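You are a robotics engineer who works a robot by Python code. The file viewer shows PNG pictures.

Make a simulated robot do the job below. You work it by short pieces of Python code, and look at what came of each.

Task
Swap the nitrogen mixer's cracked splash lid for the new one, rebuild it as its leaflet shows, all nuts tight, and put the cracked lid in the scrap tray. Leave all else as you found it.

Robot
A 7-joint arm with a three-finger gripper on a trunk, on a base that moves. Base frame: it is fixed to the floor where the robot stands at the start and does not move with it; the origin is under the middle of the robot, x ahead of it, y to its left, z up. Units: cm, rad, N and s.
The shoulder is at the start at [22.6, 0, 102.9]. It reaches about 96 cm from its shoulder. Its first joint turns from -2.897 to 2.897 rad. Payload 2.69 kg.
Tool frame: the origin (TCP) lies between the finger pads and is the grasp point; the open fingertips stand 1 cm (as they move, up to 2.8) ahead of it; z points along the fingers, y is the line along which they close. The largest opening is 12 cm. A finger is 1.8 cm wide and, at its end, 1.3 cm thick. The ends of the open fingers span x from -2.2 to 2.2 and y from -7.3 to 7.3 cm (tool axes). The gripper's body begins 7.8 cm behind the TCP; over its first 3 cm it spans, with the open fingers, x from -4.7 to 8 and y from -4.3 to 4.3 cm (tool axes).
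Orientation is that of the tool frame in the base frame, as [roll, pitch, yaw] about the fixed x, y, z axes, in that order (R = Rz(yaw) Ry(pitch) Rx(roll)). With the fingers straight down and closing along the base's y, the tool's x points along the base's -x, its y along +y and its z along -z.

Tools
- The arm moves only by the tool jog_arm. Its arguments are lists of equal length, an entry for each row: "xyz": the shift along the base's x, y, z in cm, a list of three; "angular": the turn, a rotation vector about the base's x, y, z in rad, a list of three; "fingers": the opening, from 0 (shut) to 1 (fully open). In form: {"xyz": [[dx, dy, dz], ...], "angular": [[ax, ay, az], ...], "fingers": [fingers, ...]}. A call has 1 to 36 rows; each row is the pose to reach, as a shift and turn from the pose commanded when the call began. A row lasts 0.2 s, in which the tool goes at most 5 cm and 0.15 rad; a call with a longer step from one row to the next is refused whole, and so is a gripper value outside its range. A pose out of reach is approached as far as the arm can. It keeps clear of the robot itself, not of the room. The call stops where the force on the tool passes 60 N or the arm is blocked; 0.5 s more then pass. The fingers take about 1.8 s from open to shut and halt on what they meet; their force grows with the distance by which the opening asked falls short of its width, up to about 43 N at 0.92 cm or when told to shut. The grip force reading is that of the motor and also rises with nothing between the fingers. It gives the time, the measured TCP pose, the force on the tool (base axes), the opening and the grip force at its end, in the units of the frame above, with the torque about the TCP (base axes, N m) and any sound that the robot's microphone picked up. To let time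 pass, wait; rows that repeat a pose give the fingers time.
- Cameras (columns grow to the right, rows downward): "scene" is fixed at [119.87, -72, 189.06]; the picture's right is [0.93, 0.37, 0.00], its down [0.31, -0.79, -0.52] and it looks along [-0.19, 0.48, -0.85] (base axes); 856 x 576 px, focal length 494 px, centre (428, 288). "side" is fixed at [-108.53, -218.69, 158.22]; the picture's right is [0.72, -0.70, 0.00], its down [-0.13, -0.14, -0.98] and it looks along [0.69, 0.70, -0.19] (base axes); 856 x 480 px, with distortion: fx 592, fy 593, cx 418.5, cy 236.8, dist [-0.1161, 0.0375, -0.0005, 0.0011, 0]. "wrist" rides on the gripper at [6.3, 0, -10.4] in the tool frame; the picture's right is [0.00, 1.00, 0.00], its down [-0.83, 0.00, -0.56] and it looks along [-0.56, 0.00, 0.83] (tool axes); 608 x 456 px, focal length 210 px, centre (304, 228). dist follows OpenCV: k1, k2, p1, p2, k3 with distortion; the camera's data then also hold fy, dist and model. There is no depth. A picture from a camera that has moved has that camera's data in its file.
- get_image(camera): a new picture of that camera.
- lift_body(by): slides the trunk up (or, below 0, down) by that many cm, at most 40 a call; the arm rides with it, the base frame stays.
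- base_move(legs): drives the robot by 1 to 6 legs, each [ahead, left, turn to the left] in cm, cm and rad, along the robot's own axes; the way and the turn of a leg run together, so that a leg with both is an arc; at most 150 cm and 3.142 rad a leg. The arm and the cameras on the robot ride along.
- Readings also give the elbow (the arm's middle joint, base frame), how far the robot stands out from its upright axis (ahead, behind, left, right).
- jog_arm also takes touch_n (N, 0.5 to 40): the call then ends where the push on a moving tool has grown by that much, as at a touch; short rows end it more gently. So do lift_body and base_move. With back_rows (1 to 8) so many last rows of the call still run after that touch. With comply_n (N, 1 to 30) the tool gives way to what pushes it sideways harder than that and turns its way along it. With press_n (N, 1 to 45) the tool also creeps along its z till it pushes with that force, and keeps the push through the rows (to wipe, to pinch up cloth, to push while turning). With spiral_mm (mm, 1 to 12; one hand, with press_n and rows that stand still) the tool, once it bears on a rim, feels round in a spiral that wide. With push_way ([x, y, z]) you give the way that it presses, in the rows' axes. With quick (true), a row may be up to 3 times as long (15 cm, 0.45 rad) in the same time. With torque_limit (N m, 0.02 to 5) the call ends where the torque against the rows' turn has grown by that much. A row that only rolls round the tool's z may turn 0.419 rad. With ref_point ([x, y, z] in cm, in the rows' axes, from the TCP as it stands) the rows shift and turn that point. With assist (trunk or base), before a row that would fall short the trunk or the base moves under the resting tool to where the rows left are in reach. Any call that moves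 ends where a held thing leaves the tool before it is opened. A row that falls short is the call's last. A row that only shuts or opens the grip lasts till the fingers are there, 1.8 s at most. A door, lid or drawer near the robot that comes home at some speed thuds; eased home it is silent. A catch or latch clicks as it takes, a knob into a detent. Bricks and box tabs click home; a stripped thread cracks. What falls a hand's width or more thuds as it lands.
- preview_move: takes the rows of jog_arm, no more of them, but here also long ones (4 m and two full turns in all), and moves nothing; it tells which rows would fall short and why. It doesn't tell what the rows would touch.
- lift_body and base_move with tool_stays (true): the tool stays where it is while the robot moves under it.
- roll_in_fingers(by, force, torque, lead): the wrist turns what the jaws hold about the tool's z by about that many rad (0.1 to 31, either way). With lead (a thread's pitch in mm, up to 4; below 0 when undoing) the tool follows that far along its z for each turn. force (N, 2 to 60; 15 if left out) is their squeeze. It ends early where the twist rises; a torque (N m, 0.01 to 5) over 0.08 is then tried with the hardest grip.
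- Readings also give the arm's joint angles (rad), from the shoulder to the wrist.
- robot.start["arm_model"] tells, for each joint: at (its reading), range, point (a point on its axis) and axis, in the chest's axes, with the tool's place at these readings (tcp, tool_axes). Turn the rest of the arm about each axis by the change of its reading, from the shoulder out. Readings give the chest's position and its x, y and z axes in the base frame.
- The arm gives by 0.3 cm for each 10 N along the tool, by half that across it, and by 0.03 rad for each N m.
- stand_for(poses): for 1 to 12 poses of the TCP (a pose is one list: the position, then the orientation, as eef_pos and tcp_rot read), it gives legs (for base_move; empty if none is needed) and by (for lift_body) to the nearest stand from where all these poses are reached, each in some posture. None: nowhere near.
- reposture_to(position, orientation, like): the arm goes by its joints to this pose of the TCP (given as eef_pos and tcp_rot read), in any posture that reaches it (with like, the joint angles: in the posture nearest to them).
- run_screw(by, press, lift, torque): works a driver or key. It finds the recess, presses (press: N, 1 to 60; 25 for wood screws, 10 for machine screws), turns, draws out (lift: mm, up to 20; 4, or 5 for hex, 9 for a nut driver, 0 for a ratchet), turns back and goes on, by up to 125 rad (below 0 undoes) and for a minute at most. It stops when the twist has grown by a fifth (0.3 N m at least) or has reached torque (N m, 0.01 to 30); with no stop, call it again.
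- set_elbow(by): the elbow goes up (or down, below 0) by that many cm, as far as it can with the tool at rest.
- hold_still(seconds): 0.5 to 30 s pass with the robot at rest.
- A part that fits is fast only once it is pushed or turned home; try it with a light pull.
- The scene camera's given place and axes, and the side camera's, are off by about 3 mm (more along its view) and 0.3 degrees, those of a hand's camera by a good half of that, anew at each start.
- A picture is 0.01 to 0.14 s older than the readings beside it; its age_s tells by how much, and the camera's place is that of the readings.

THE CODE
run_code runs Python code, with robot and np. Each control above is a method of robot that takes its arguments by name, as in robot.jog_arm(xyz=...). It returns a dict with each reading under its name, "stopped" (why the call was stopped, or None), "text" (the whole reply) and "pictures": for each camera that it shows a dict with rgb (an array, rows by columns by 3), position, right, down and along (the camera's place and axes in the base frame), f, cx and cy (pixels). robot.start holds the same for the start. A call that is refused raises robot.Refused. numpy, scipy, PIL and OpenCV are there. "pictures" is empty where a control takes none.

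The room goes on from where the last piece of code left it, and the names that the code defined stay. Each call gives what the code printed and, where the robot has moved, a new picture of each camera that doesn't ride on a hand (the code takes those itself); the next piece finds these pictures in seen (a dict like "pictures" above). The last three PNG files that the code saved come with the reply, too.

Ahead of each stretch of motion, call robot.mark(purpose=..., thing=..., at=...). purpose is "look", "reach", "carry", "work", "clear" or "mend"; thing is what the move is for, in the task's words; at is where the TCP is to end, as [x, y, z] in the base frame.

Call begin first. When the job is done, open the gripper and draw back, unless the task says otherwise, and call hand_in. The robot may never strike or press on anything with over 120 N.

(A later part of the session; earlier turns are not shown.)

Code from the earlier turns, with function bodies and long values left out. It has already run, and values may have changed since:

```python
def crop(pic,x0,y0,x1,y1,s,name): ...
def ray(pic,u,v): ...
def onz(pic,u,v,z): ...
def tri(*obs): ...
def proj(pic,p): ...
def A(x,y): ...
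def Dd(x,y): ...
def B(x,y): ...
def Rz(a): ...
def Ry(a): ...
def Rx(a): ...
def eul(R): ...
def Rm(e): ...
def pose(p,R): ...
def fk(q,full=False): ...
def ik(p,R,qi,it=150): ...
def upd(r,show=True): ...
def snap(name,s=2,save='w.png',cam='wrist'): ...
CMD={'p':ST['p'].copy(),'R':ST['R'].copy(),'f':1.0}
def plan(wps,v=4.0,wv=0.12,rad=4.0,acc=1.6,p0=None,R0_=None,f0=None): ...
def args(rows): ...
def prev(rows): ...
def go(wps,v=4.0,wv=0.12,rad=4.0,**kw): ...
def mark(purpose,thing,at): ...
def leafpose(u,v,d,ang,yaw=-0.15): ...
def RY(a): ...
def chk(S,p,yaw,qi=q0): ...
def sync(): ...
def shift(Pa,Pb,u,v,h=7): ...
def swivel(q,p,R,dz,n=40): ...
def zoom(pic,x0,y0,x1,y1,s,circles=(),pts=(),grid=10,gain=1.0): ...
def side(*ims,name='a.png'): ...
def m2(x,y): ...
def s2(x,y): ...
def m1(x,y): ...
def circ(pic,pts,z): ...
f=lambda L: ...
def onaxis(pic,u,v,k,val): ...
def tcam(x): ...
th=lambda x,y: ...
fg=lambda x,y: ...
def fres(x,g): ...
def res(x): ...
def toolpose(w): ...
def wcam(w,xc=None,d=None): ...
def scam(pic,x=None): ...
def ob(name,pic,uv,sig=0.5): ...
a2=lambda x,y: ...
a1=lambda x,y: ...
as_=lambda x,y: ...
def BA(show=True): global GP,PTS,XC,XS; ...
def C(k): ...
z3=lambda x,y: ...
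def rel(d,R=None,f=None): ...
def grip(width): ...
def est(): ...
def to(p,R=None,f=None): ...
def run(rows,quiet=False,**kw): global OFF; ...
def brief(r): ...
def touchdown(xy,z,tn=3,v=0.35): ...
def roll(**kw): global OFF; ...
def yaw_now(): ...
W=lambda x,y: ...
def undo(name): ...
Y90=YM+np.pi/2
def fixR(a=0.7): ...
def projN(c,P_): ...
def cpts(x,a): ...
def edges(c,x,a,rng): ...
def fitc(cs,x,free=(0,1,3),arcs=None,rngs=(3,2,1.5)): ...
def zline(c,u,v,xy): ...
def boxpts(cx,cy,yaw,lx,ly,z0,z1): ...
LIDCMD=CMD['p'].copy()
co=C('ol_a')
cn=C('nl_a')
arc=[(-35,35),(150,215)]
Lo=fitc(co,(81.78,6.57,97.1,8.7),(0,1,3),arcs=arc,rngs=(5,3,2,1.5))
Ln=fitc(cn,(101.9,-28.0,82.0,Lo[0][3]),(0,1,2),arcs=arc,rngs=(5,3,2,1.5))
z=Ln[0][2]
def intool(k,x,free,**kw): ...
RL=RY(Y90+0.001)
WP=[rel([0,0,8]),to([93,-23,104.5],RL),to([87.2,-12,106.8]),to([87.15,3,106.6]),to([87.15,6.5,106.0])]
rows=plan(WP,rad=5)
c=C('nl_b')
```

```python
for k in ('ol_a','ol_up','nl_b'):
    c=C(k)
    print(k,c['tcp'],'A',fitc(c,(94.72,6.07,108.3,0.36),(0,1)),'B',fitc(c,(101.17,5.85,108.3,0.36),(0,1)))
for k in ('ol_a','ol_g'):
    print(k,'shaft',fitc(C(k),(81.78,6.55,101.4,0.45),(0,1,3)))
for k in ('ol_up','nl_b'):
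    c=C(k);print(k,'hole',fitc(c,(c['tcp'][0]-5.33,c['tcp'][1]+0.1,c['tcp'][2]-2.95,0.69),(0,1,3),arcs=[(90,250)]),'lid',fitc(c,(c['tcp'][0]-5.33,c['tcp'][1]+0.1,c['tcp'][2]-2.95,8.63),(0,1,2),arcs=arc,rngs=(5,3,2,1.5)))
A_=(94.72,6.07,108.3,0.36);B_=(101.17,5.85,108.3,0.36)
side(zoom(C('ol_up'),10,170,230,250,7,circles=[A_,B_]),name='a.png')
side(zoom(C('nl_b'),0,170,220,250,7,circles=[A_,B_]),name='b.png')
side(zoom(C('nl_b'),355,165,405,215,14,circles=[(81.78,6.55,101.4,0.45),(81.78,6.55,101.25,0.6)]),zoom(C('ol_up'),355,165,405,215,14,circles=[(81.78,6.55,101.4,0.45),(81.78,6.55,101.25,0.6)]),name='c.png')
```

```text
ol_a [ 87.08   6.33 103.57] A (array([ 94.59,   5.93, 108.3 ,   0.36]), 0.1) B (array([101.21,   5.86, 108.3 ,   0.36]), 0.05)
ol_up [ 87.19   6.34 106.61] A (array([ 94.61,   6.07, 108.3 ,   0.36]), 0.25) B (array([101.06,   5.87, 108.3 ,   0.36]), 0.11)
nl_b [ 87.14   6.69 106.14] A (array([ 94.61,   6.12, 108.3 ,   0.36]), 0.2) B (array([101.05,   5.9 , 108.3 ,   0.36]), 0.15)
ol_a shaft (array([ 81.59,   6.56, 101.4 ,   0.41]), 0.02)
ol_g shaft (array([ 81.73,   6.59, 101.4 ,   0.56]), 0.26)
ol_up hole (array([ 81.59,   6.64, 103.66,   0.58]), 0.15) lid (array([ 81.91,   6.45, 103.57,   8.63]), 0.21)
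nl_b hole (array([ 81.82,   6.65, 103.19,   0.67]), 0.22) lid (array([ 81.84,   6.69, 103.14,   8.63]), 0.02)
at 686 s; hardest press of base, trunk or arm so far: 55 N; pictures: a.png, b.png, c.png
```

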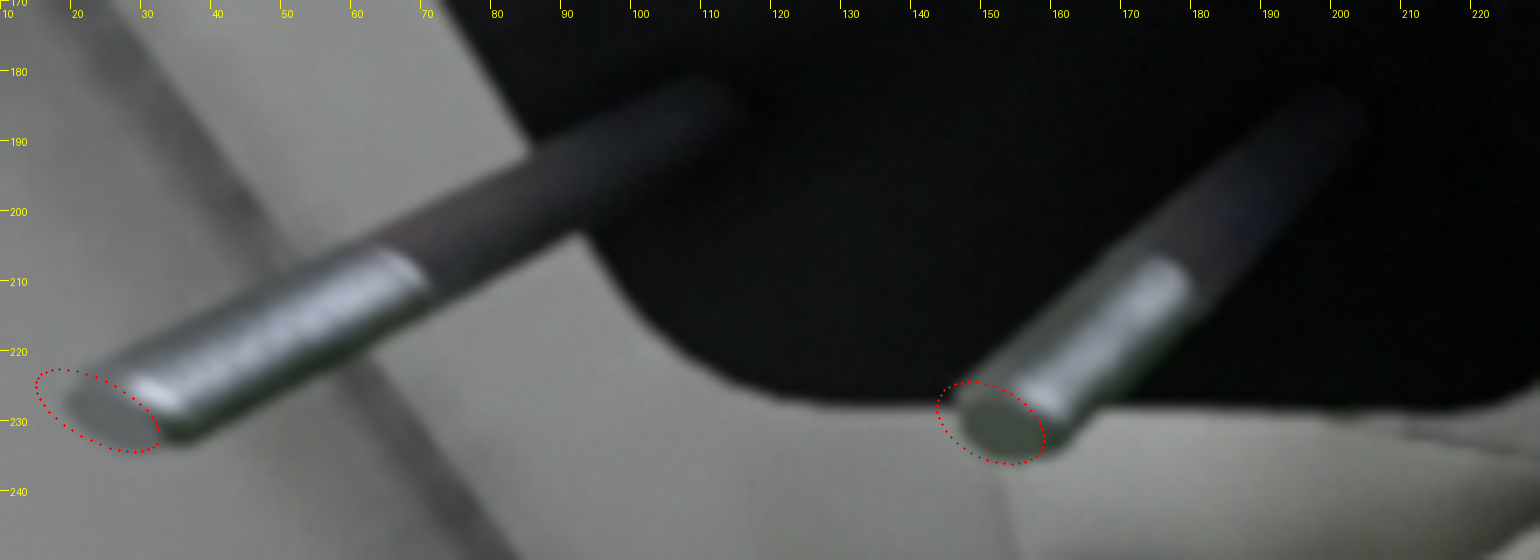

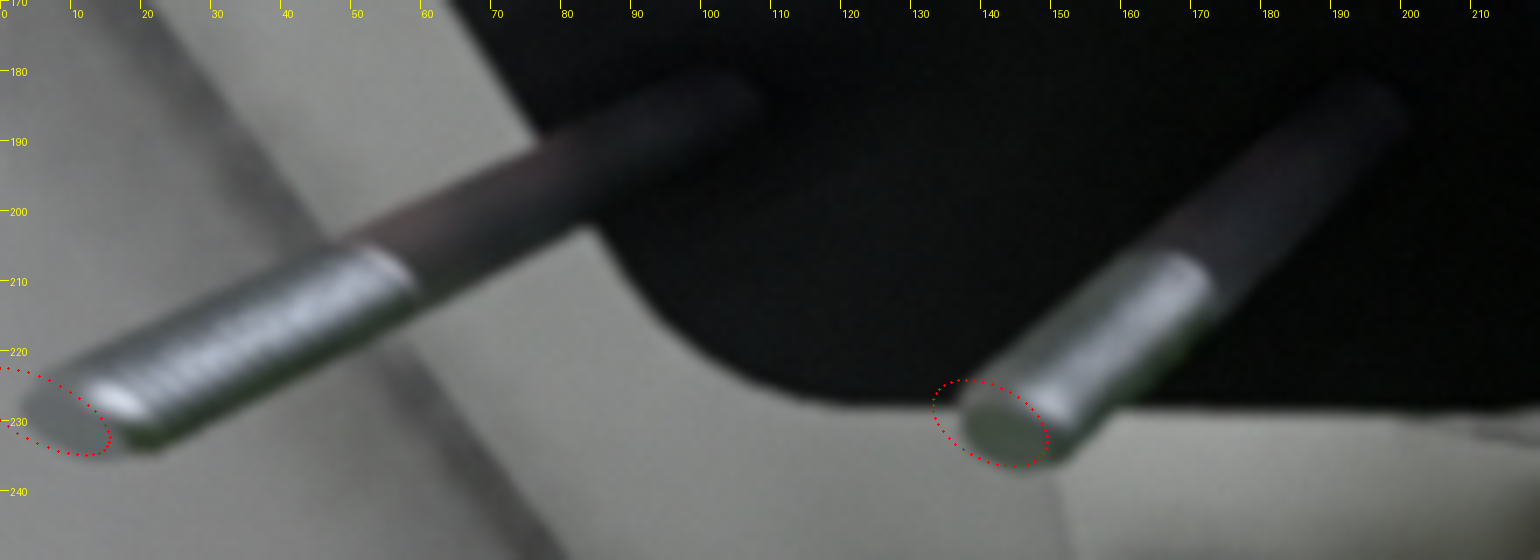

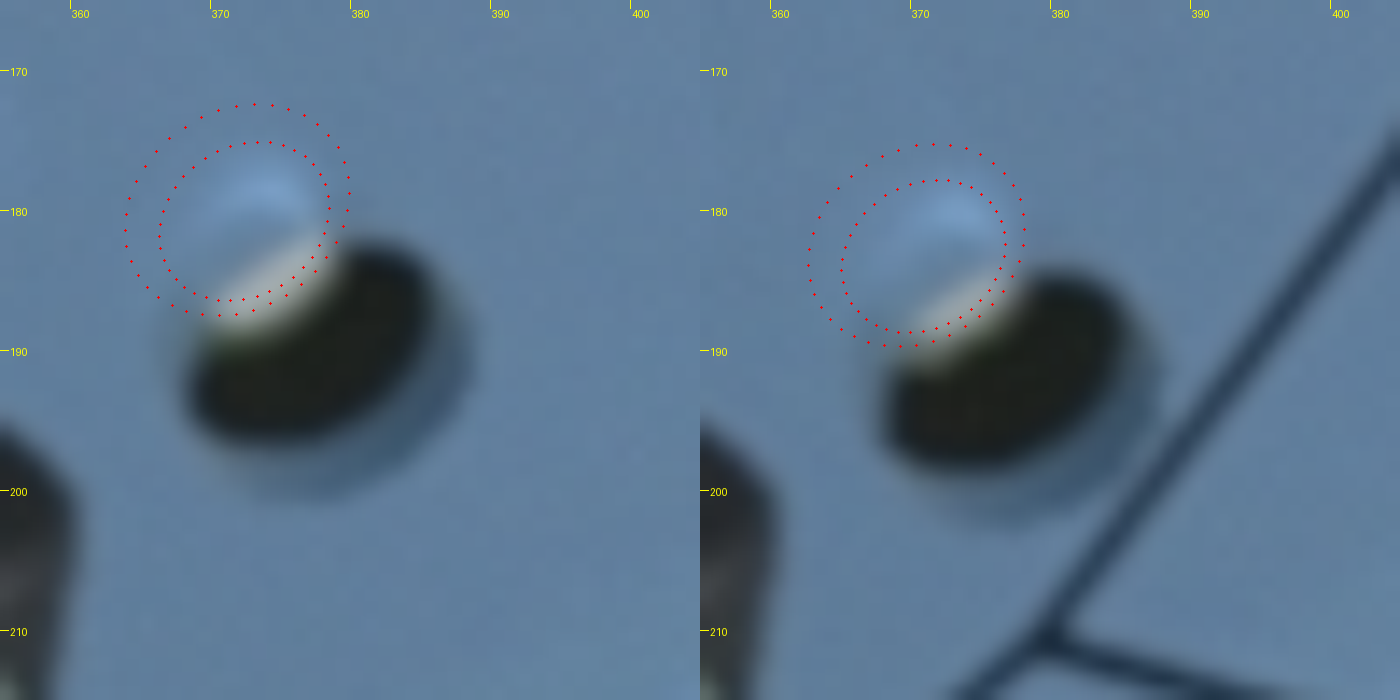

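```python
mark('carry','new splash lid',[87.08,6.6,100.05])
go([rel([-0.07,-0.09,-0.6]),rel([-0.07,-0.09,-6.5])],v=0.4,rad=0.3,touch_n=4)
snap('nl_p')
SC=scam(robot.get_image(camera='scene')['pictures']['scene'])
side(zoom(SC,360,140,460,230,9),name='a.png')
```

```text
t 689.4 p [ 87.01   6.35 102.38] off [-0.04  0.01 -0.16] rot [0.001, 0.001, 1.541] F [-0.4, -0.1, -1.7] T [0.0, -0.06, 0.03] w 1.21 g 43.4 elb [ 84. -29. 118.] q7 0.012
    stopped in row 12: the force on the tool changed by as much as was asked; the commanded pose now lies on the row's line, as far along as the tool got
at 689 s; hardest press of base, trunk or arm so far: 55 N; pictures: scene, side, w.png, a.png
```

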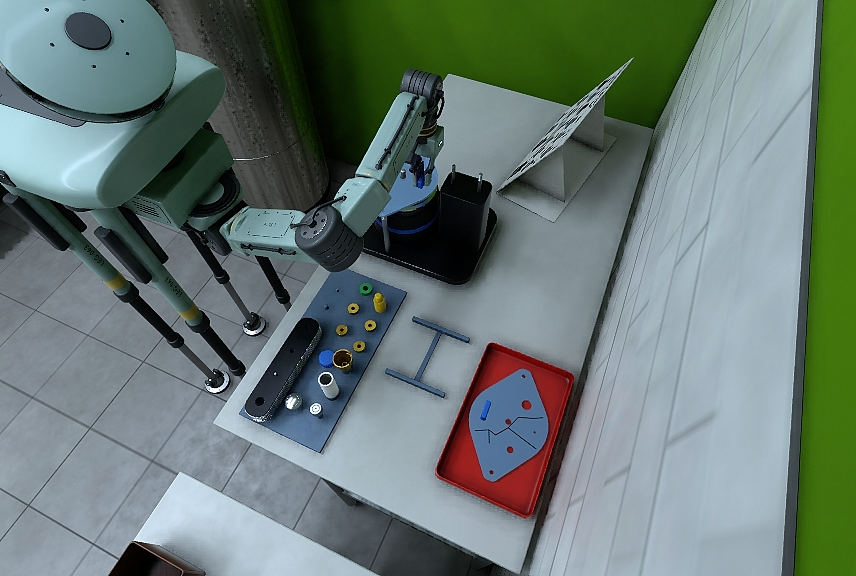

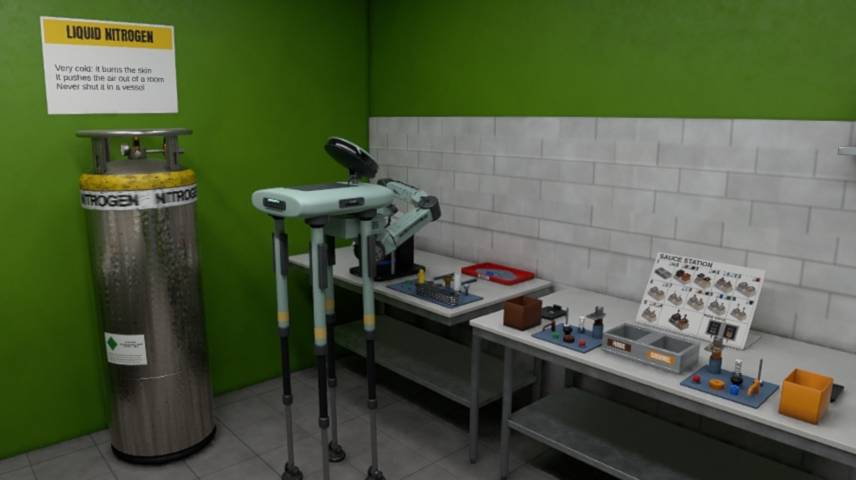

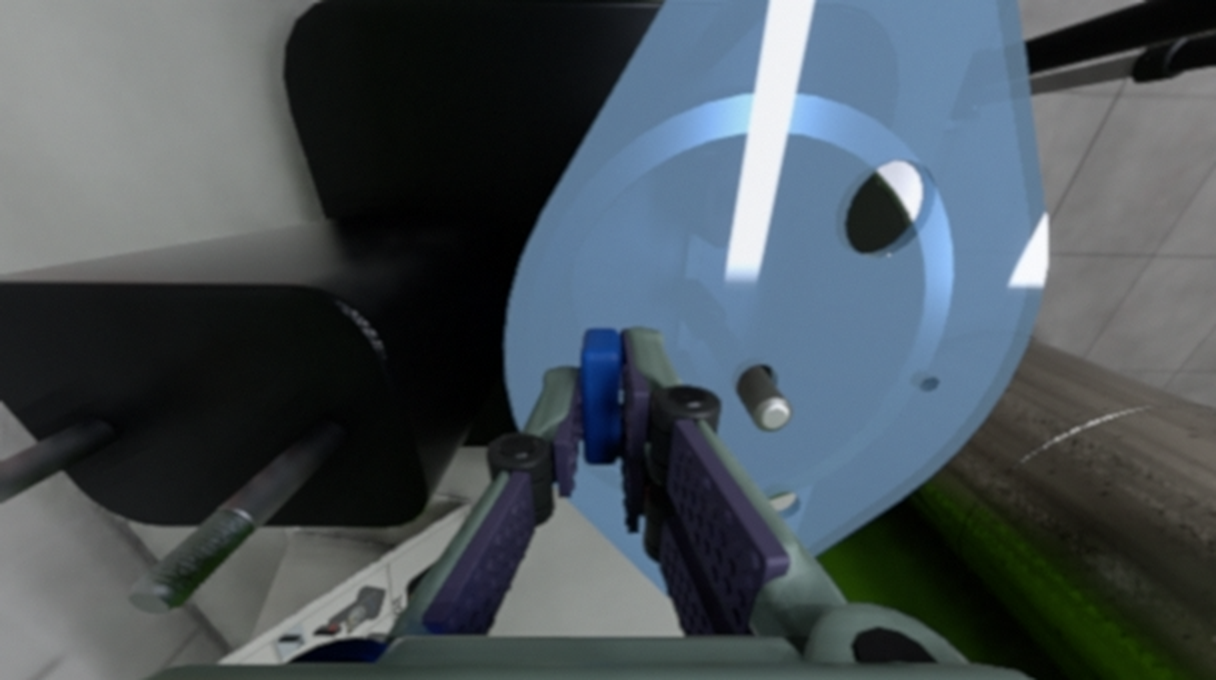

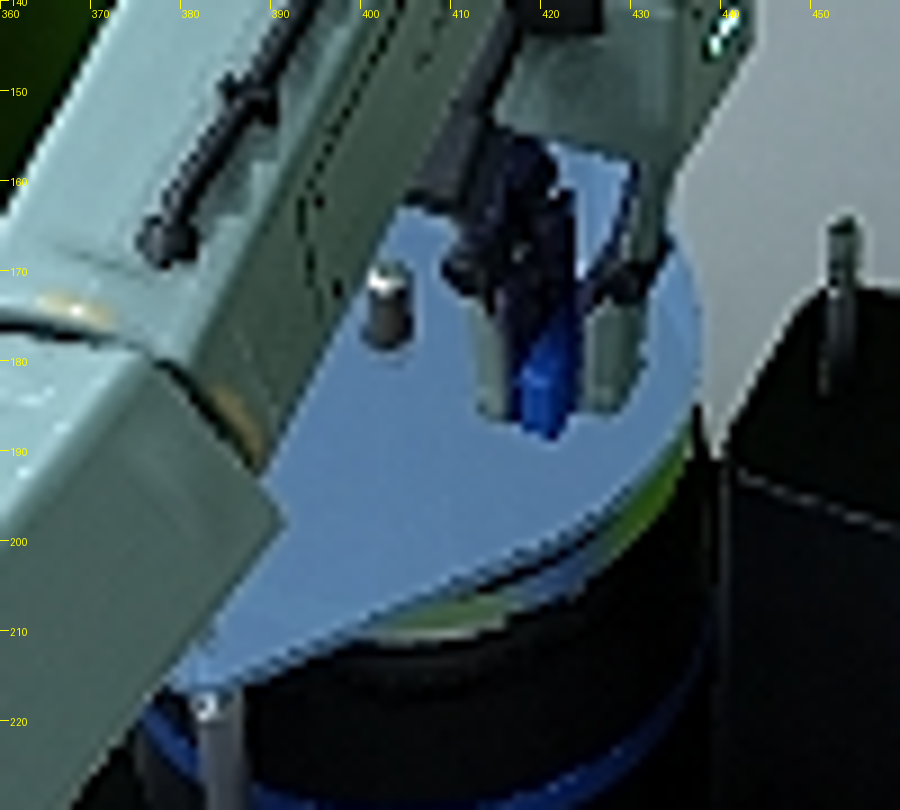

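```python
print(CMD['p'],LIDCMD)
go([rel([0.08,0.17,0.0]),rel([0.08,0.19,-2.8])],v=0.25,rad=0.1,touch_n=5)
snap('nl_p')
SC=scam(robot.get_image(camera='scene')['pictures']['scene'])
side(zoom(SC,360,140,460,230,9),name='a.png')
```

```text
[ 87.11   6.54 102.53] [ 87.23   6.5  100.41]
t 692.8 p [87.06  6.68 99.99] off [-0.04  0.01 -0.16] rot [0.001, 0.001, 1.541] F [-0.1, 0.2, -1.6] T [-0.01, -0.09, -0.02] w 1.21 g 42.8 elb [ 84. -29. 117.] q7 0.028
    stopped in row 14: the force on the tool changed by as much as was asked; the commanded pose now lies on the row's line, as far along as the tool got
at 693 s; hardest press of base, trunk or arm so far: 55 N; pictures: scene, side, w.png, a.png
```

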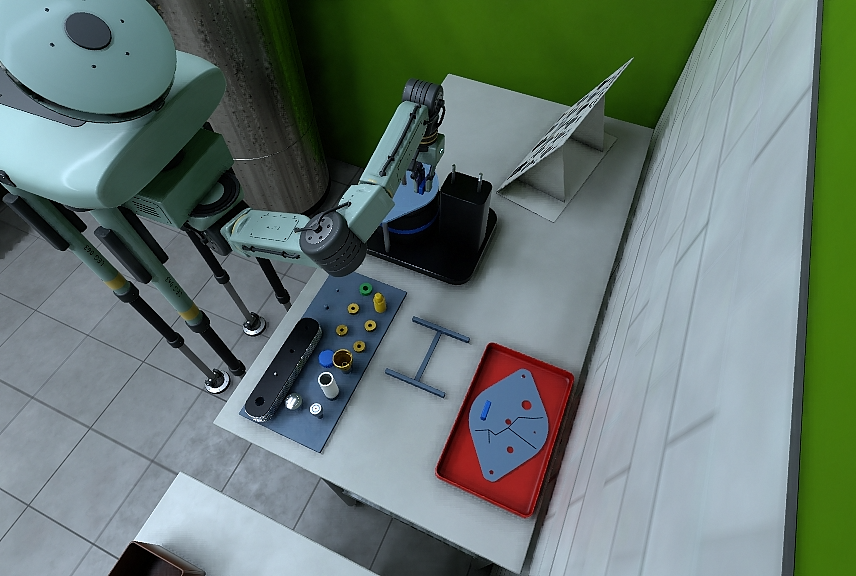

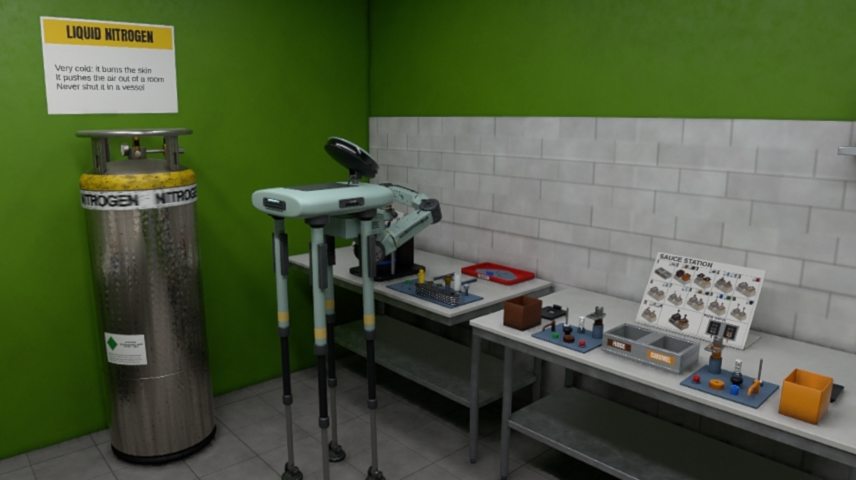

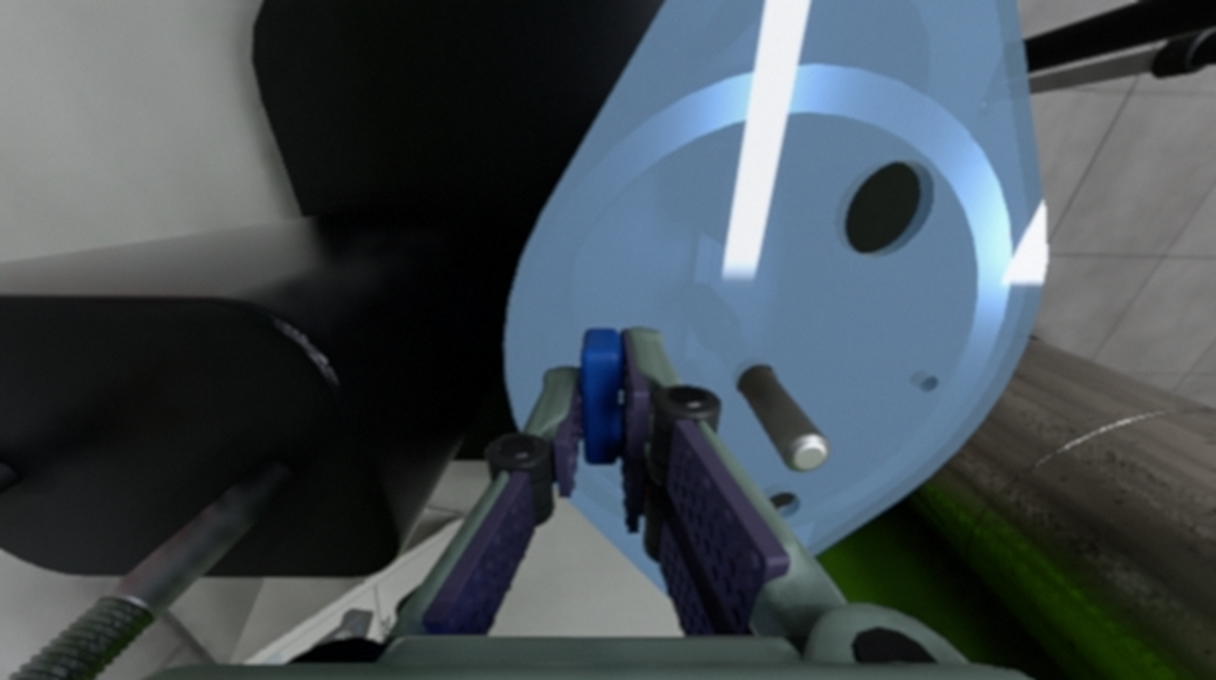

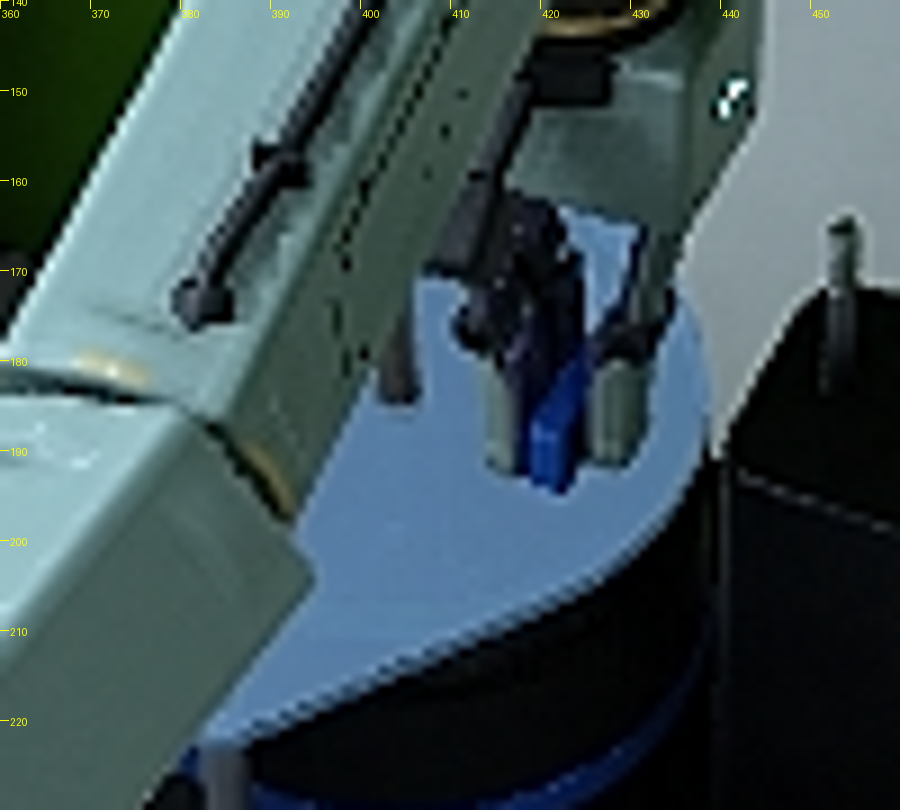

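```python
mark('clear','new splash lid',[87.1,6.6,104])
grip(2.4)
mark('reach','lid nut',[80.3,-23.7,83.75])
go([rel([0,0,4.5]),to([86,-8,104],RY(Y90),3.2/12),to([81,-21,98],None,3.8/12),to([80.3,-23.7,91]),to([80.3,-23.7,86.6])],rad=4)
snap('nD_b');c=C('nD_b')
x,e=fitc(c,(80.3,-23.7,81.95,1.25),(0,1,3));print(x,e)
x2,e=fitc(c,(80.3,-23.7,81.95,0.4),(0,1,3));print(x2,e)
for k in('nD_p','nD_3','nD_0'): print(k,C(k)['tcp'])
SC=scam(robot.get_image(camera='scene')['pictures']['scene'])
side(zoom(c,260,140,345,225,9,circles=[x,x2]),zoom(SC,360,140,460,230,8),name='a.png')
```

```text
t 693.5 p [87.06  6.68 99.98] off [-0.07 -0.01 -0.16] rot [0.001, 0.001, 1.542] F [-0.3, -0.1, 0.1] T [0.01, 0.02, -0.03] w 2.37 g 0.1 elb [ 84. -29. 117.] q7 0.028
    mean force: [-0.1, 0.0, 0.11]
t 696.8 p [ 80.15 -23.87  86.56] off [-0.18 -0.14 -0.19] rot [-0.001, -0.007, 1.543] F [0.9, -0.1, 0.3] T [0.02, 0.0, -0.01] w 3.8 g 0.0 elb [ 65. -57. 107.] q7 -0.305
[ 80.19 -23.65  81.95   1.41] 0.23
[ 80.21 -23.68  81.95   0.42] 0.23
nD_p [ 80.21 -23.76  83.69]
nD_3 [ 82.16  17.95 101.  ]
nD_0 [ 82.26  18.07 100.2 ]
at 697 s; hardest press of base, trunk or arm so far: 55 N; pictures: scene, side, w.png, a.png
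```

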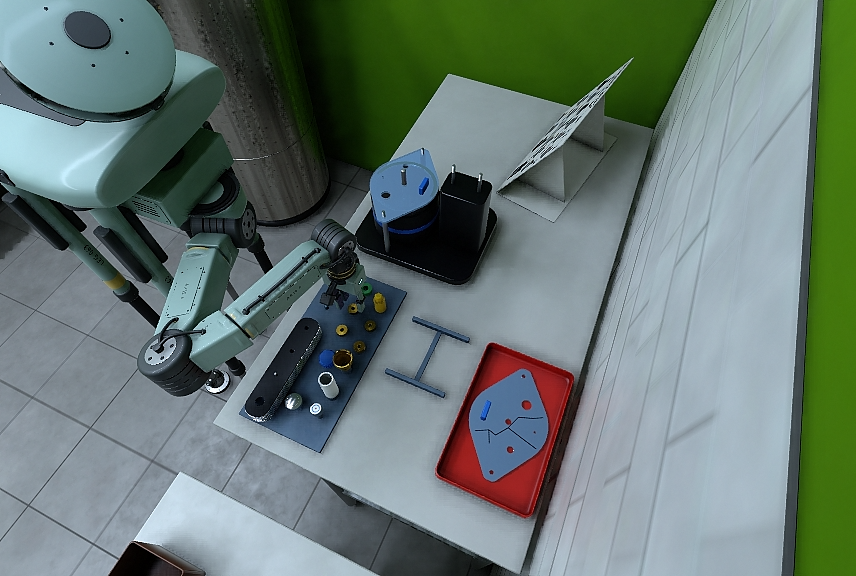

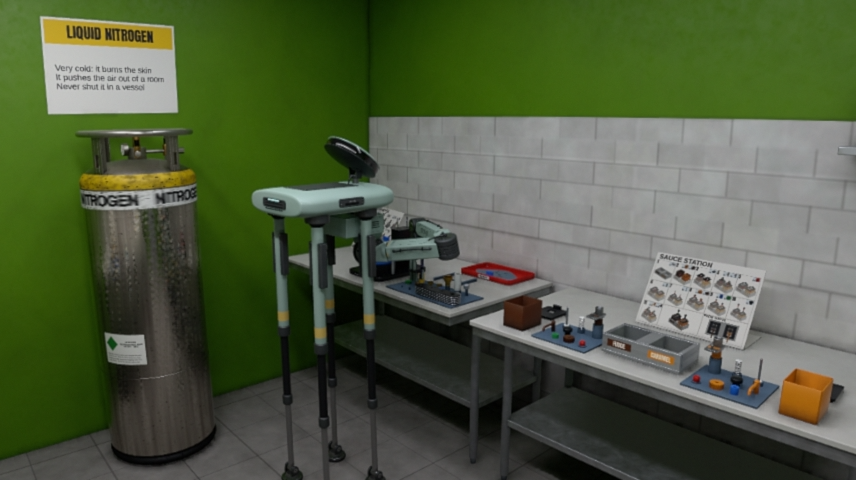

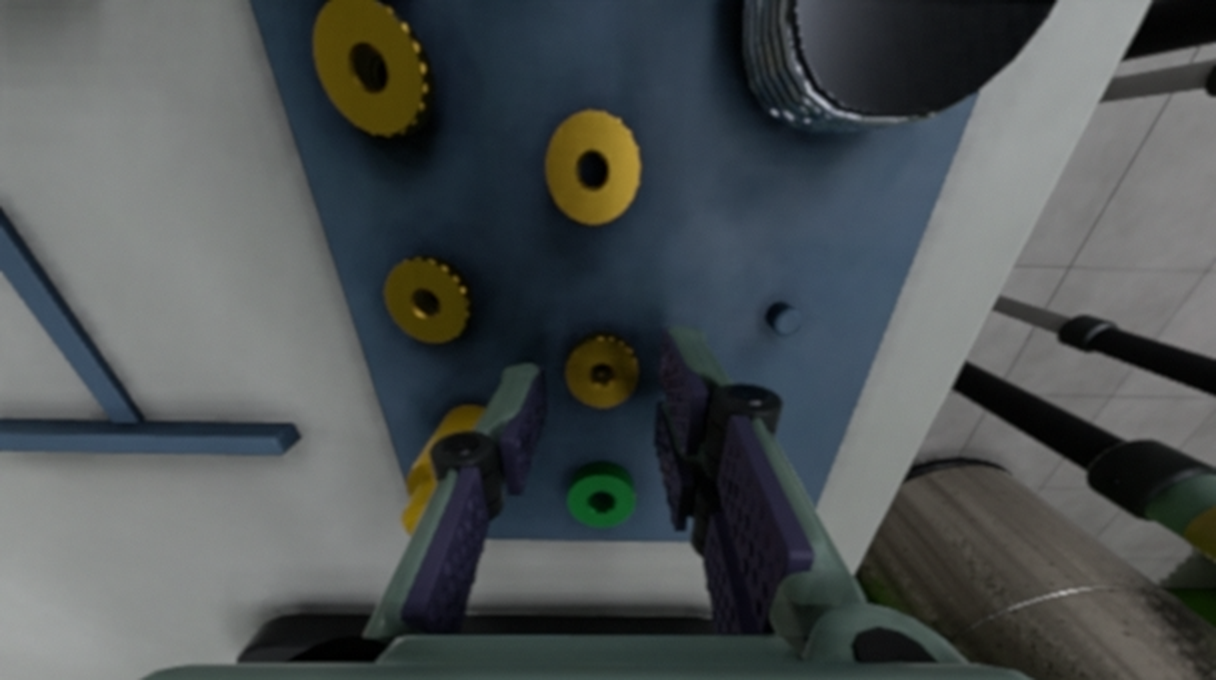

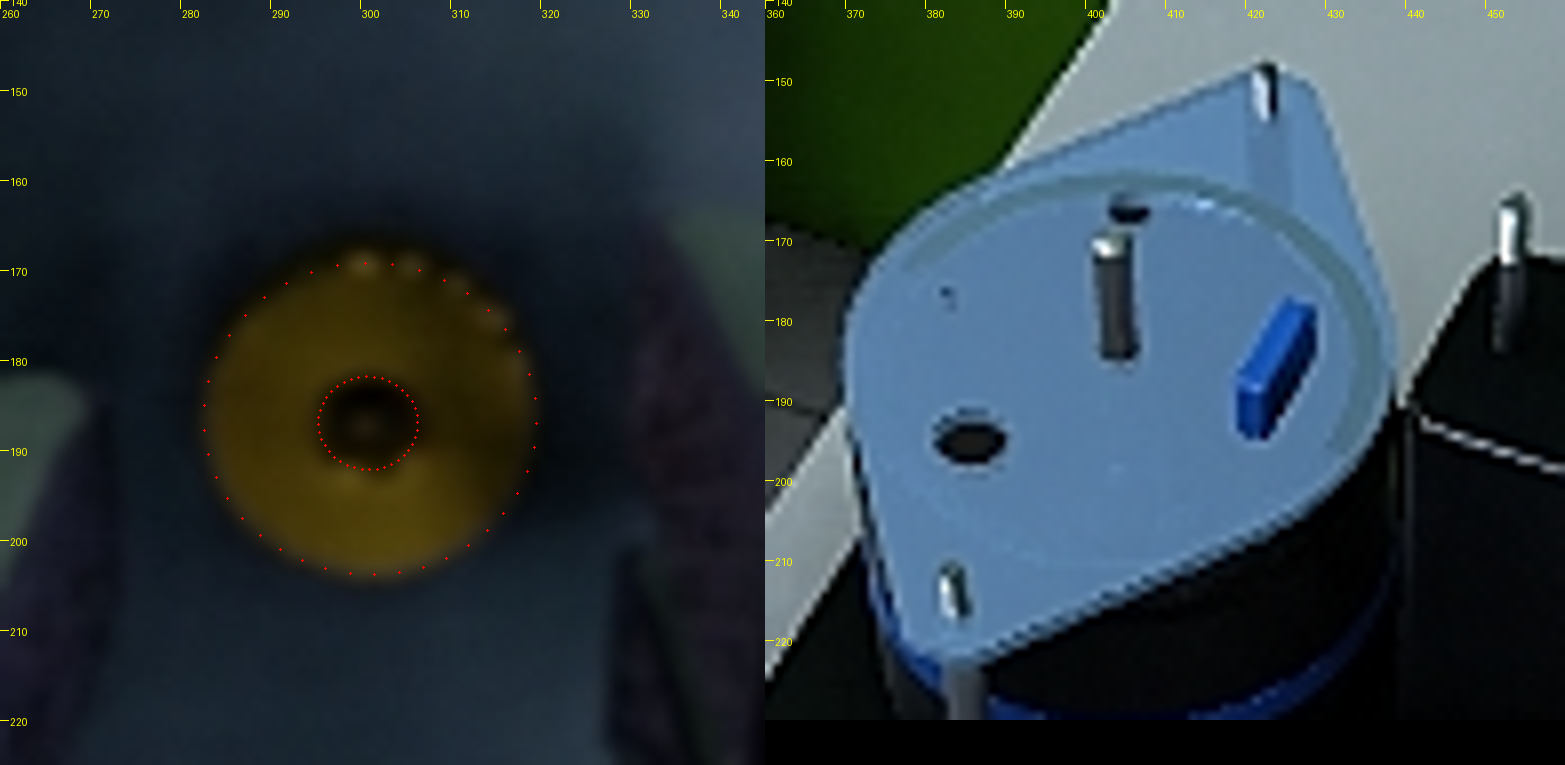

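```python
def shift_to(c,xy,z): 
    return CMD['p']+np.array([xy[0],xy[1],z])-c['tcp']
mark('reach','lid nut',[80.2,-23.68,83.8])
go([(shift_to(c,(80.2,-23.68),83.8),None,None)],v=1.0,touch_n=5)
grip(1.85)
snap('nD_g')
for k in('nD_3','nD_p','nD_g','nC_3'):
    print(k,C(k)['tcp'],intool(k,(0,0,-1.8,0.42),(0,1,3)),intool(k,(0,0,-1.8,1.4),(0,1,3),arcs=[(45,135)]))
side(zoom(C('nD_3'),265,160,340,235,7),zoom(C('nD_p'),265,160,340,235,7),zoom(C('nD_g'),265,160,340,235,7,gain=1.3),name='a.png')
```

```text
t 698.5 p [ 80.31 -23.65  83.8 ] off [-0.15 -0.14 -0.19] rot [-0.001, -0.007, 1.543] F [-0.5, -0.1, -0.4] T [0.01, -0.01, -0.01] w 3.8 g 0.0 elb [ 66. -57. 106.] q7 -0.291
t 699.5 p [ 80.35 -23.58  83.78] off [-0.13 -0.12 -0.2 ] rot [-0.002, -0.005, 1.543] F [0.9, 0.2, 0.1] T [-0.05, 0.03, 0.03] w 2.48 g 25.9 elb [ 66. -57. 106.] q7 -0.293
    mean force: [-0.14, 0.22, 0.04]
nD_3 [ 82.16  17.95 101.  ] (array([ 0.01,  0.15, -1.8 ,  0.48]), 0.03) (array([ 0.05,  0.43, -1.8 ,  1.13]), 0.19)
nD_p [ 80.21 -23.76  83.69] (array([ 0.05,  0.09, -1.8 ,  0.42]), 0.05) (array([ 0.04,  0.2 , -1.8 ,  1.38]), 0.01)
nD_g [ 80.35 -23.58  83.78] (array([-0.  , -0.13, -1.8 ,  0.42]), 0.2) (array([ 0.01,  0.04, -1.8 ,  1.29]), 0.04)
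nC_3 [ 81.41  -4.9  101.28] (array([ 0.01,  0.17, -1.8 ,  0.47]), 0.03) (array([ 0.03,  0.21, -1.8 ,  1.37]), 0.0)
at 700 s; hardest press of base, trunk or arm so far: 55 N; pictures: scene, side, w.png, a.png
```

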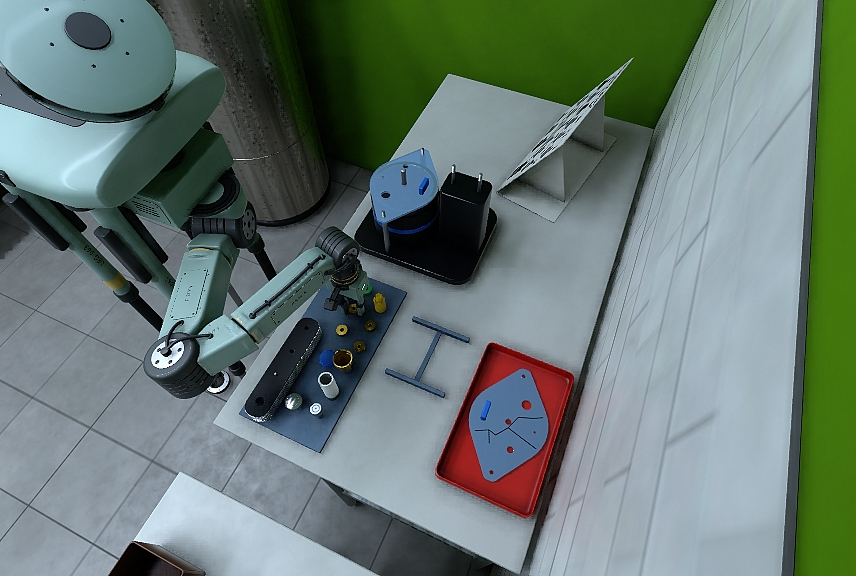

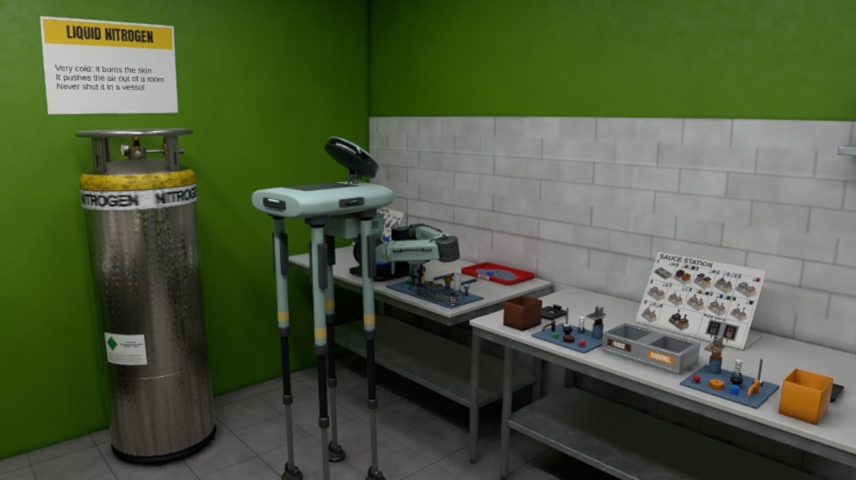

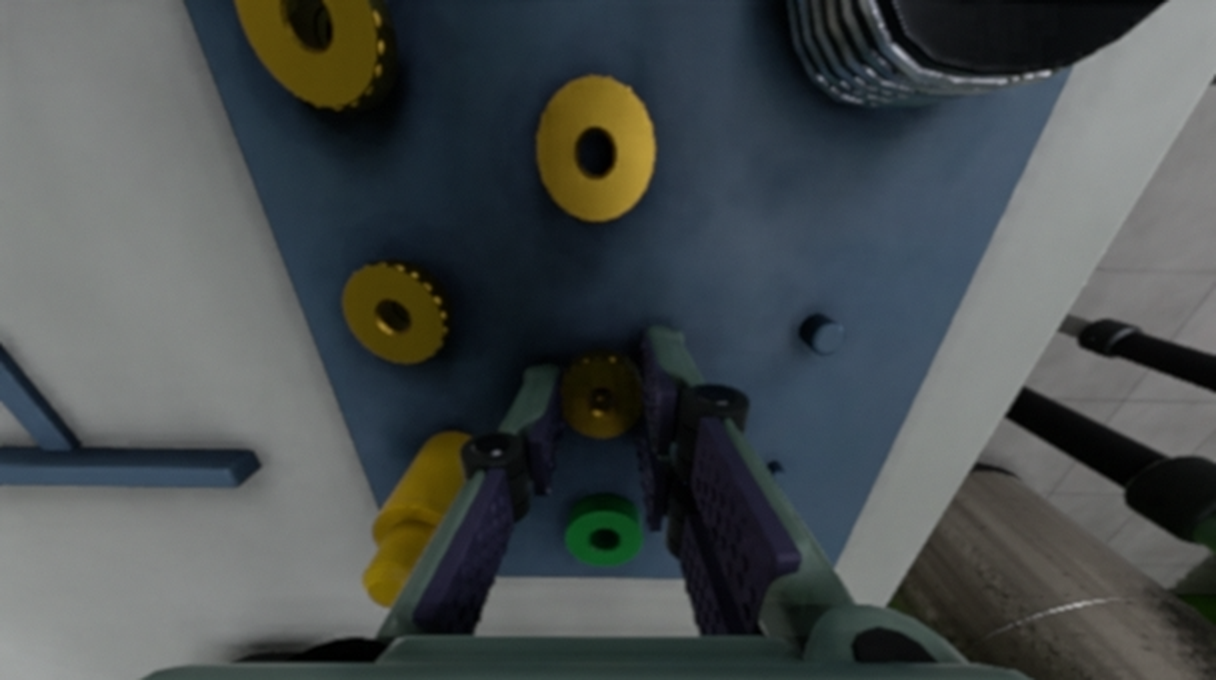

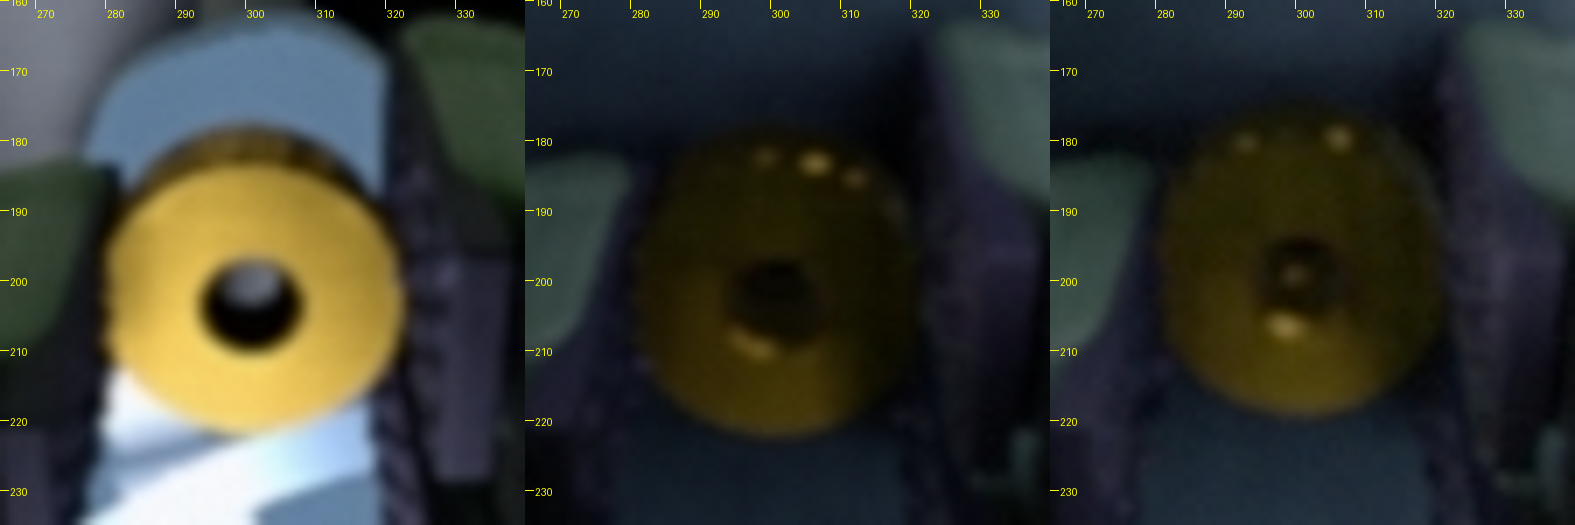

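```python
mark('carry','lid nut',[82.18,18.02,100.8])
go([rel([0,0,9]),to([81,-16,105]),to([81.6,0,108]),to([82.18,16,107.5]),to([82.18,18.02,106.2])],rad=5)
snap('nD_c');c=C('nD_c')
x,e=fitc(c,(82.18,18.02,98.6,0.33),(0,1));print(x,e)
xf,e=fitc(c,(79.8,12.12,97.1,0.68),(0,1,3));print(xf,e)
print(intool('nD_c',(0,0,-1.88,0.47),(0,1,3)))
side(zoom(c,265,135,340,225,10,circles=[x]),zoom(c,265,135,340,225,10),name='a.png')
```

```text
t 703.4 p [ 82.27  18.03 106.19] off [-0.06 -0.11 -0.21] rot [-0.001, -0.007, 1.543] F [-0.8, 0.3, -0.8] T [0.01, 0.0, 0.02] w 2.48 g 26.0 elb [ 82. -17. 120.] q7 0.113
[82.19 18.13 98.6   0.33] 0.18
[79.77 12.33 97.1   0.73] 0.2
(array([-0.03, -0.1 , -1.88,  0.44]), 0.21)
at 703 s; hardest press of base, trunk or arm so far: 55 N; pictures: scene, side, w.png, a.png
```

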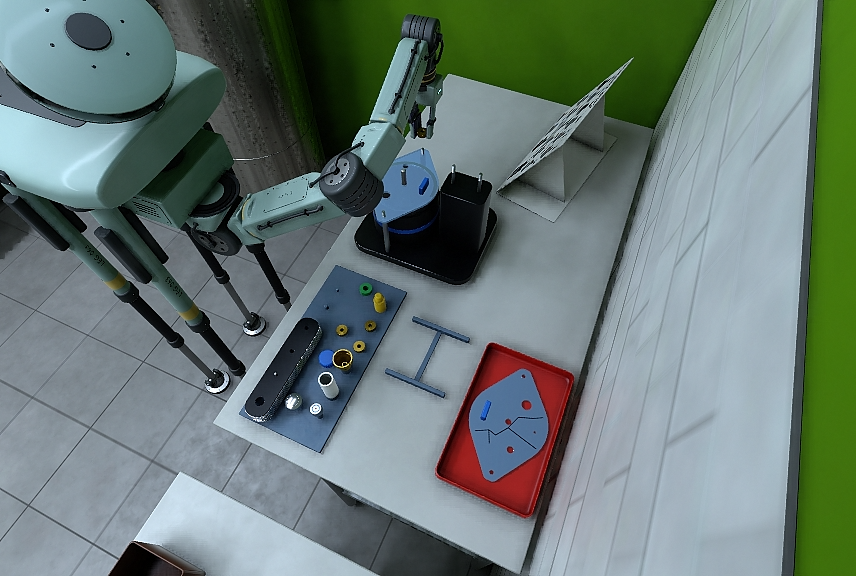

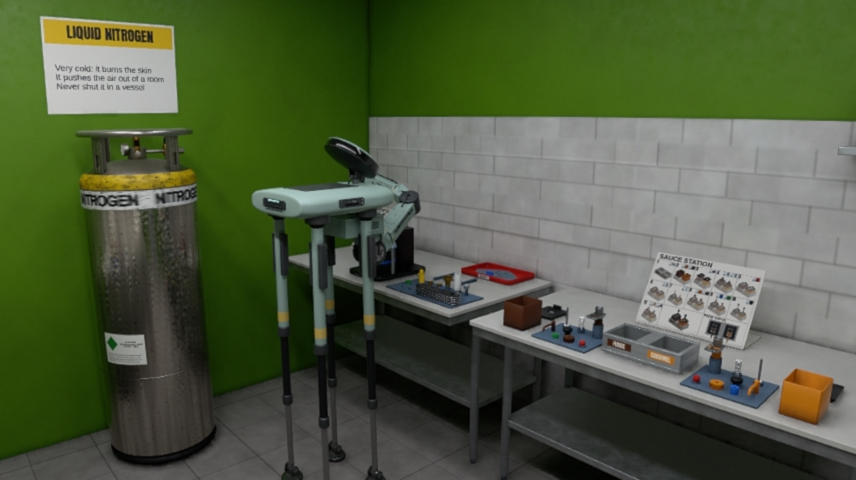

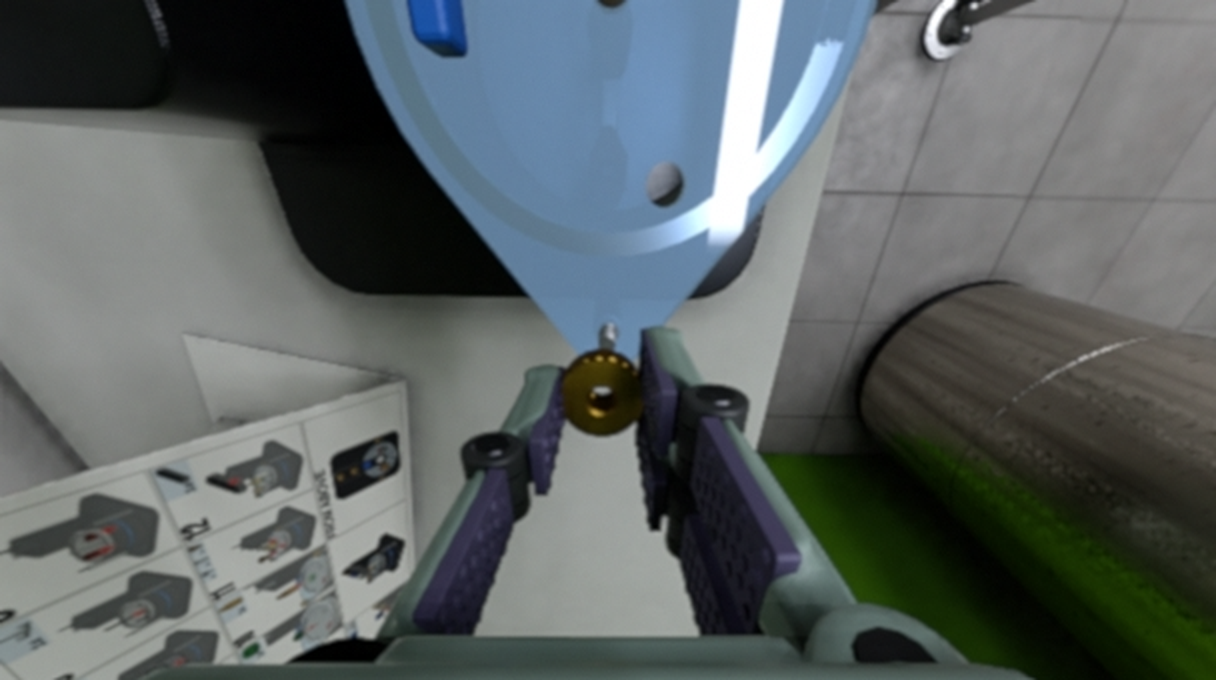

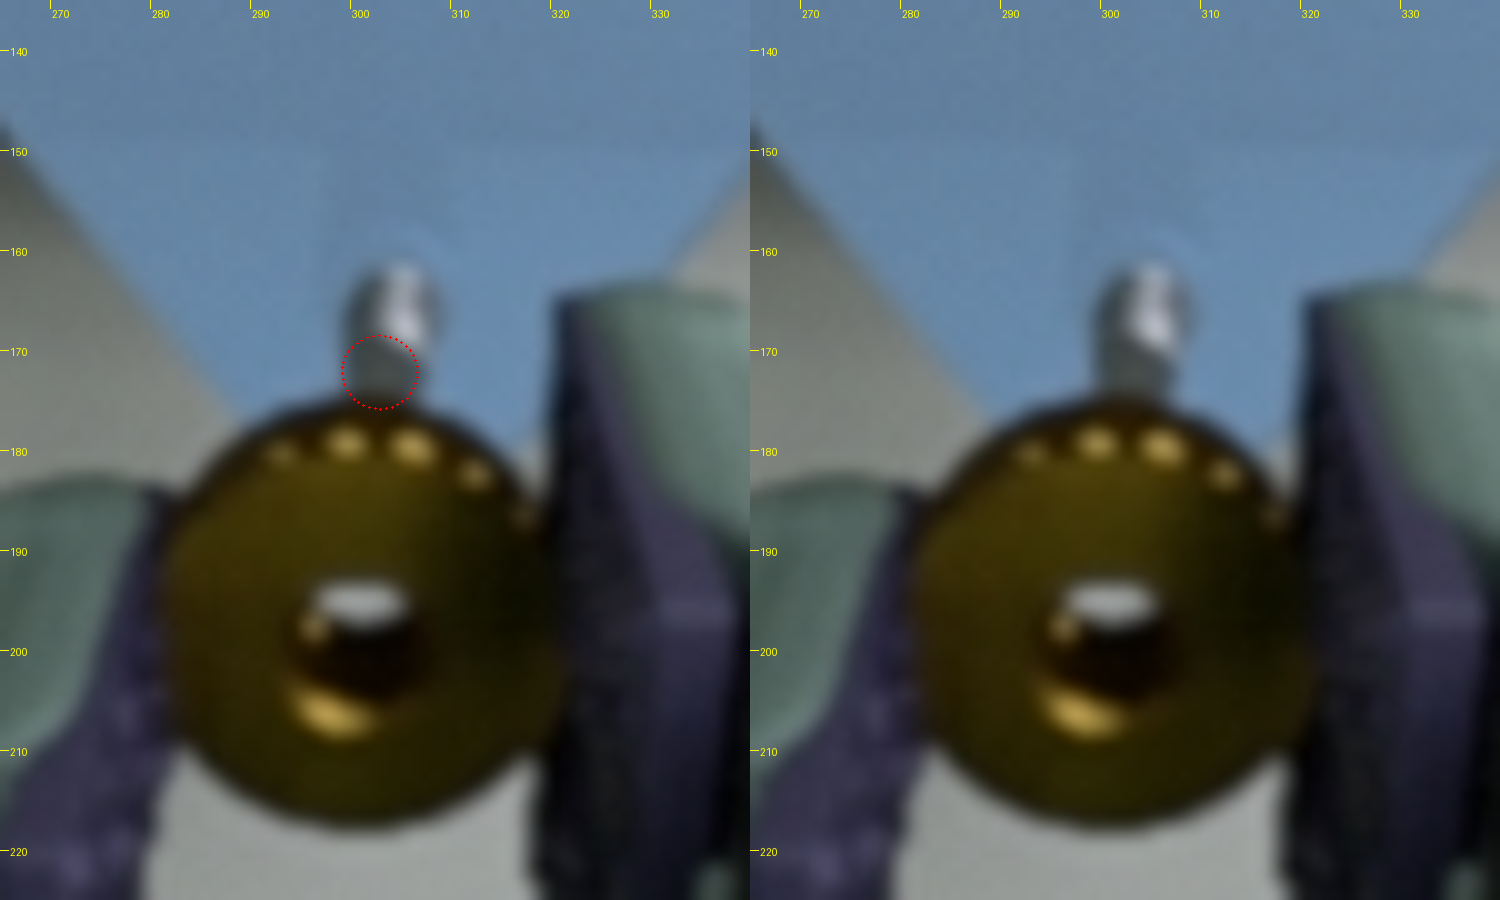

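```python
REF=x[:2]-xf[:2]
go([(shift_to(c,(82.2,18.17),102.3),None,None)],v=1.5)
snap('nD_d');c=C('nD_d')
xf2,e=fitc(c,(79.8,12.25,97.1,0.7),(0,1,3));print(xf2,e,'stud',xf2[:2]+REF,'tcp',c['tcp'])
side(zoom(c,265,55,370,225,5,circles=[xf2]),zoom(C('nD_c'),265,55,370,225,5,circles=[xf]),name='a.png')
```

```text
t 704.9 p [ 82.17  18.16 102.23] off [-0.06 -0.12 -0.24] rot [-0.002, -0.005, 1.543] F [0.0, 0.3, -0.9] T [0.02, 0.03, -0.01] w 2.48 g 25.3 elb [ 83. -17. 118.] q7 0.143
[79.78 12.21 97.1   0.72] 0.21 stud [82.19 18.01] tcp [ 82.17  18.16 102.23]
at 705 s; hardest press of base, trunk or arm so far: 55 N; pictures: scene, side, w.png, a.png
```

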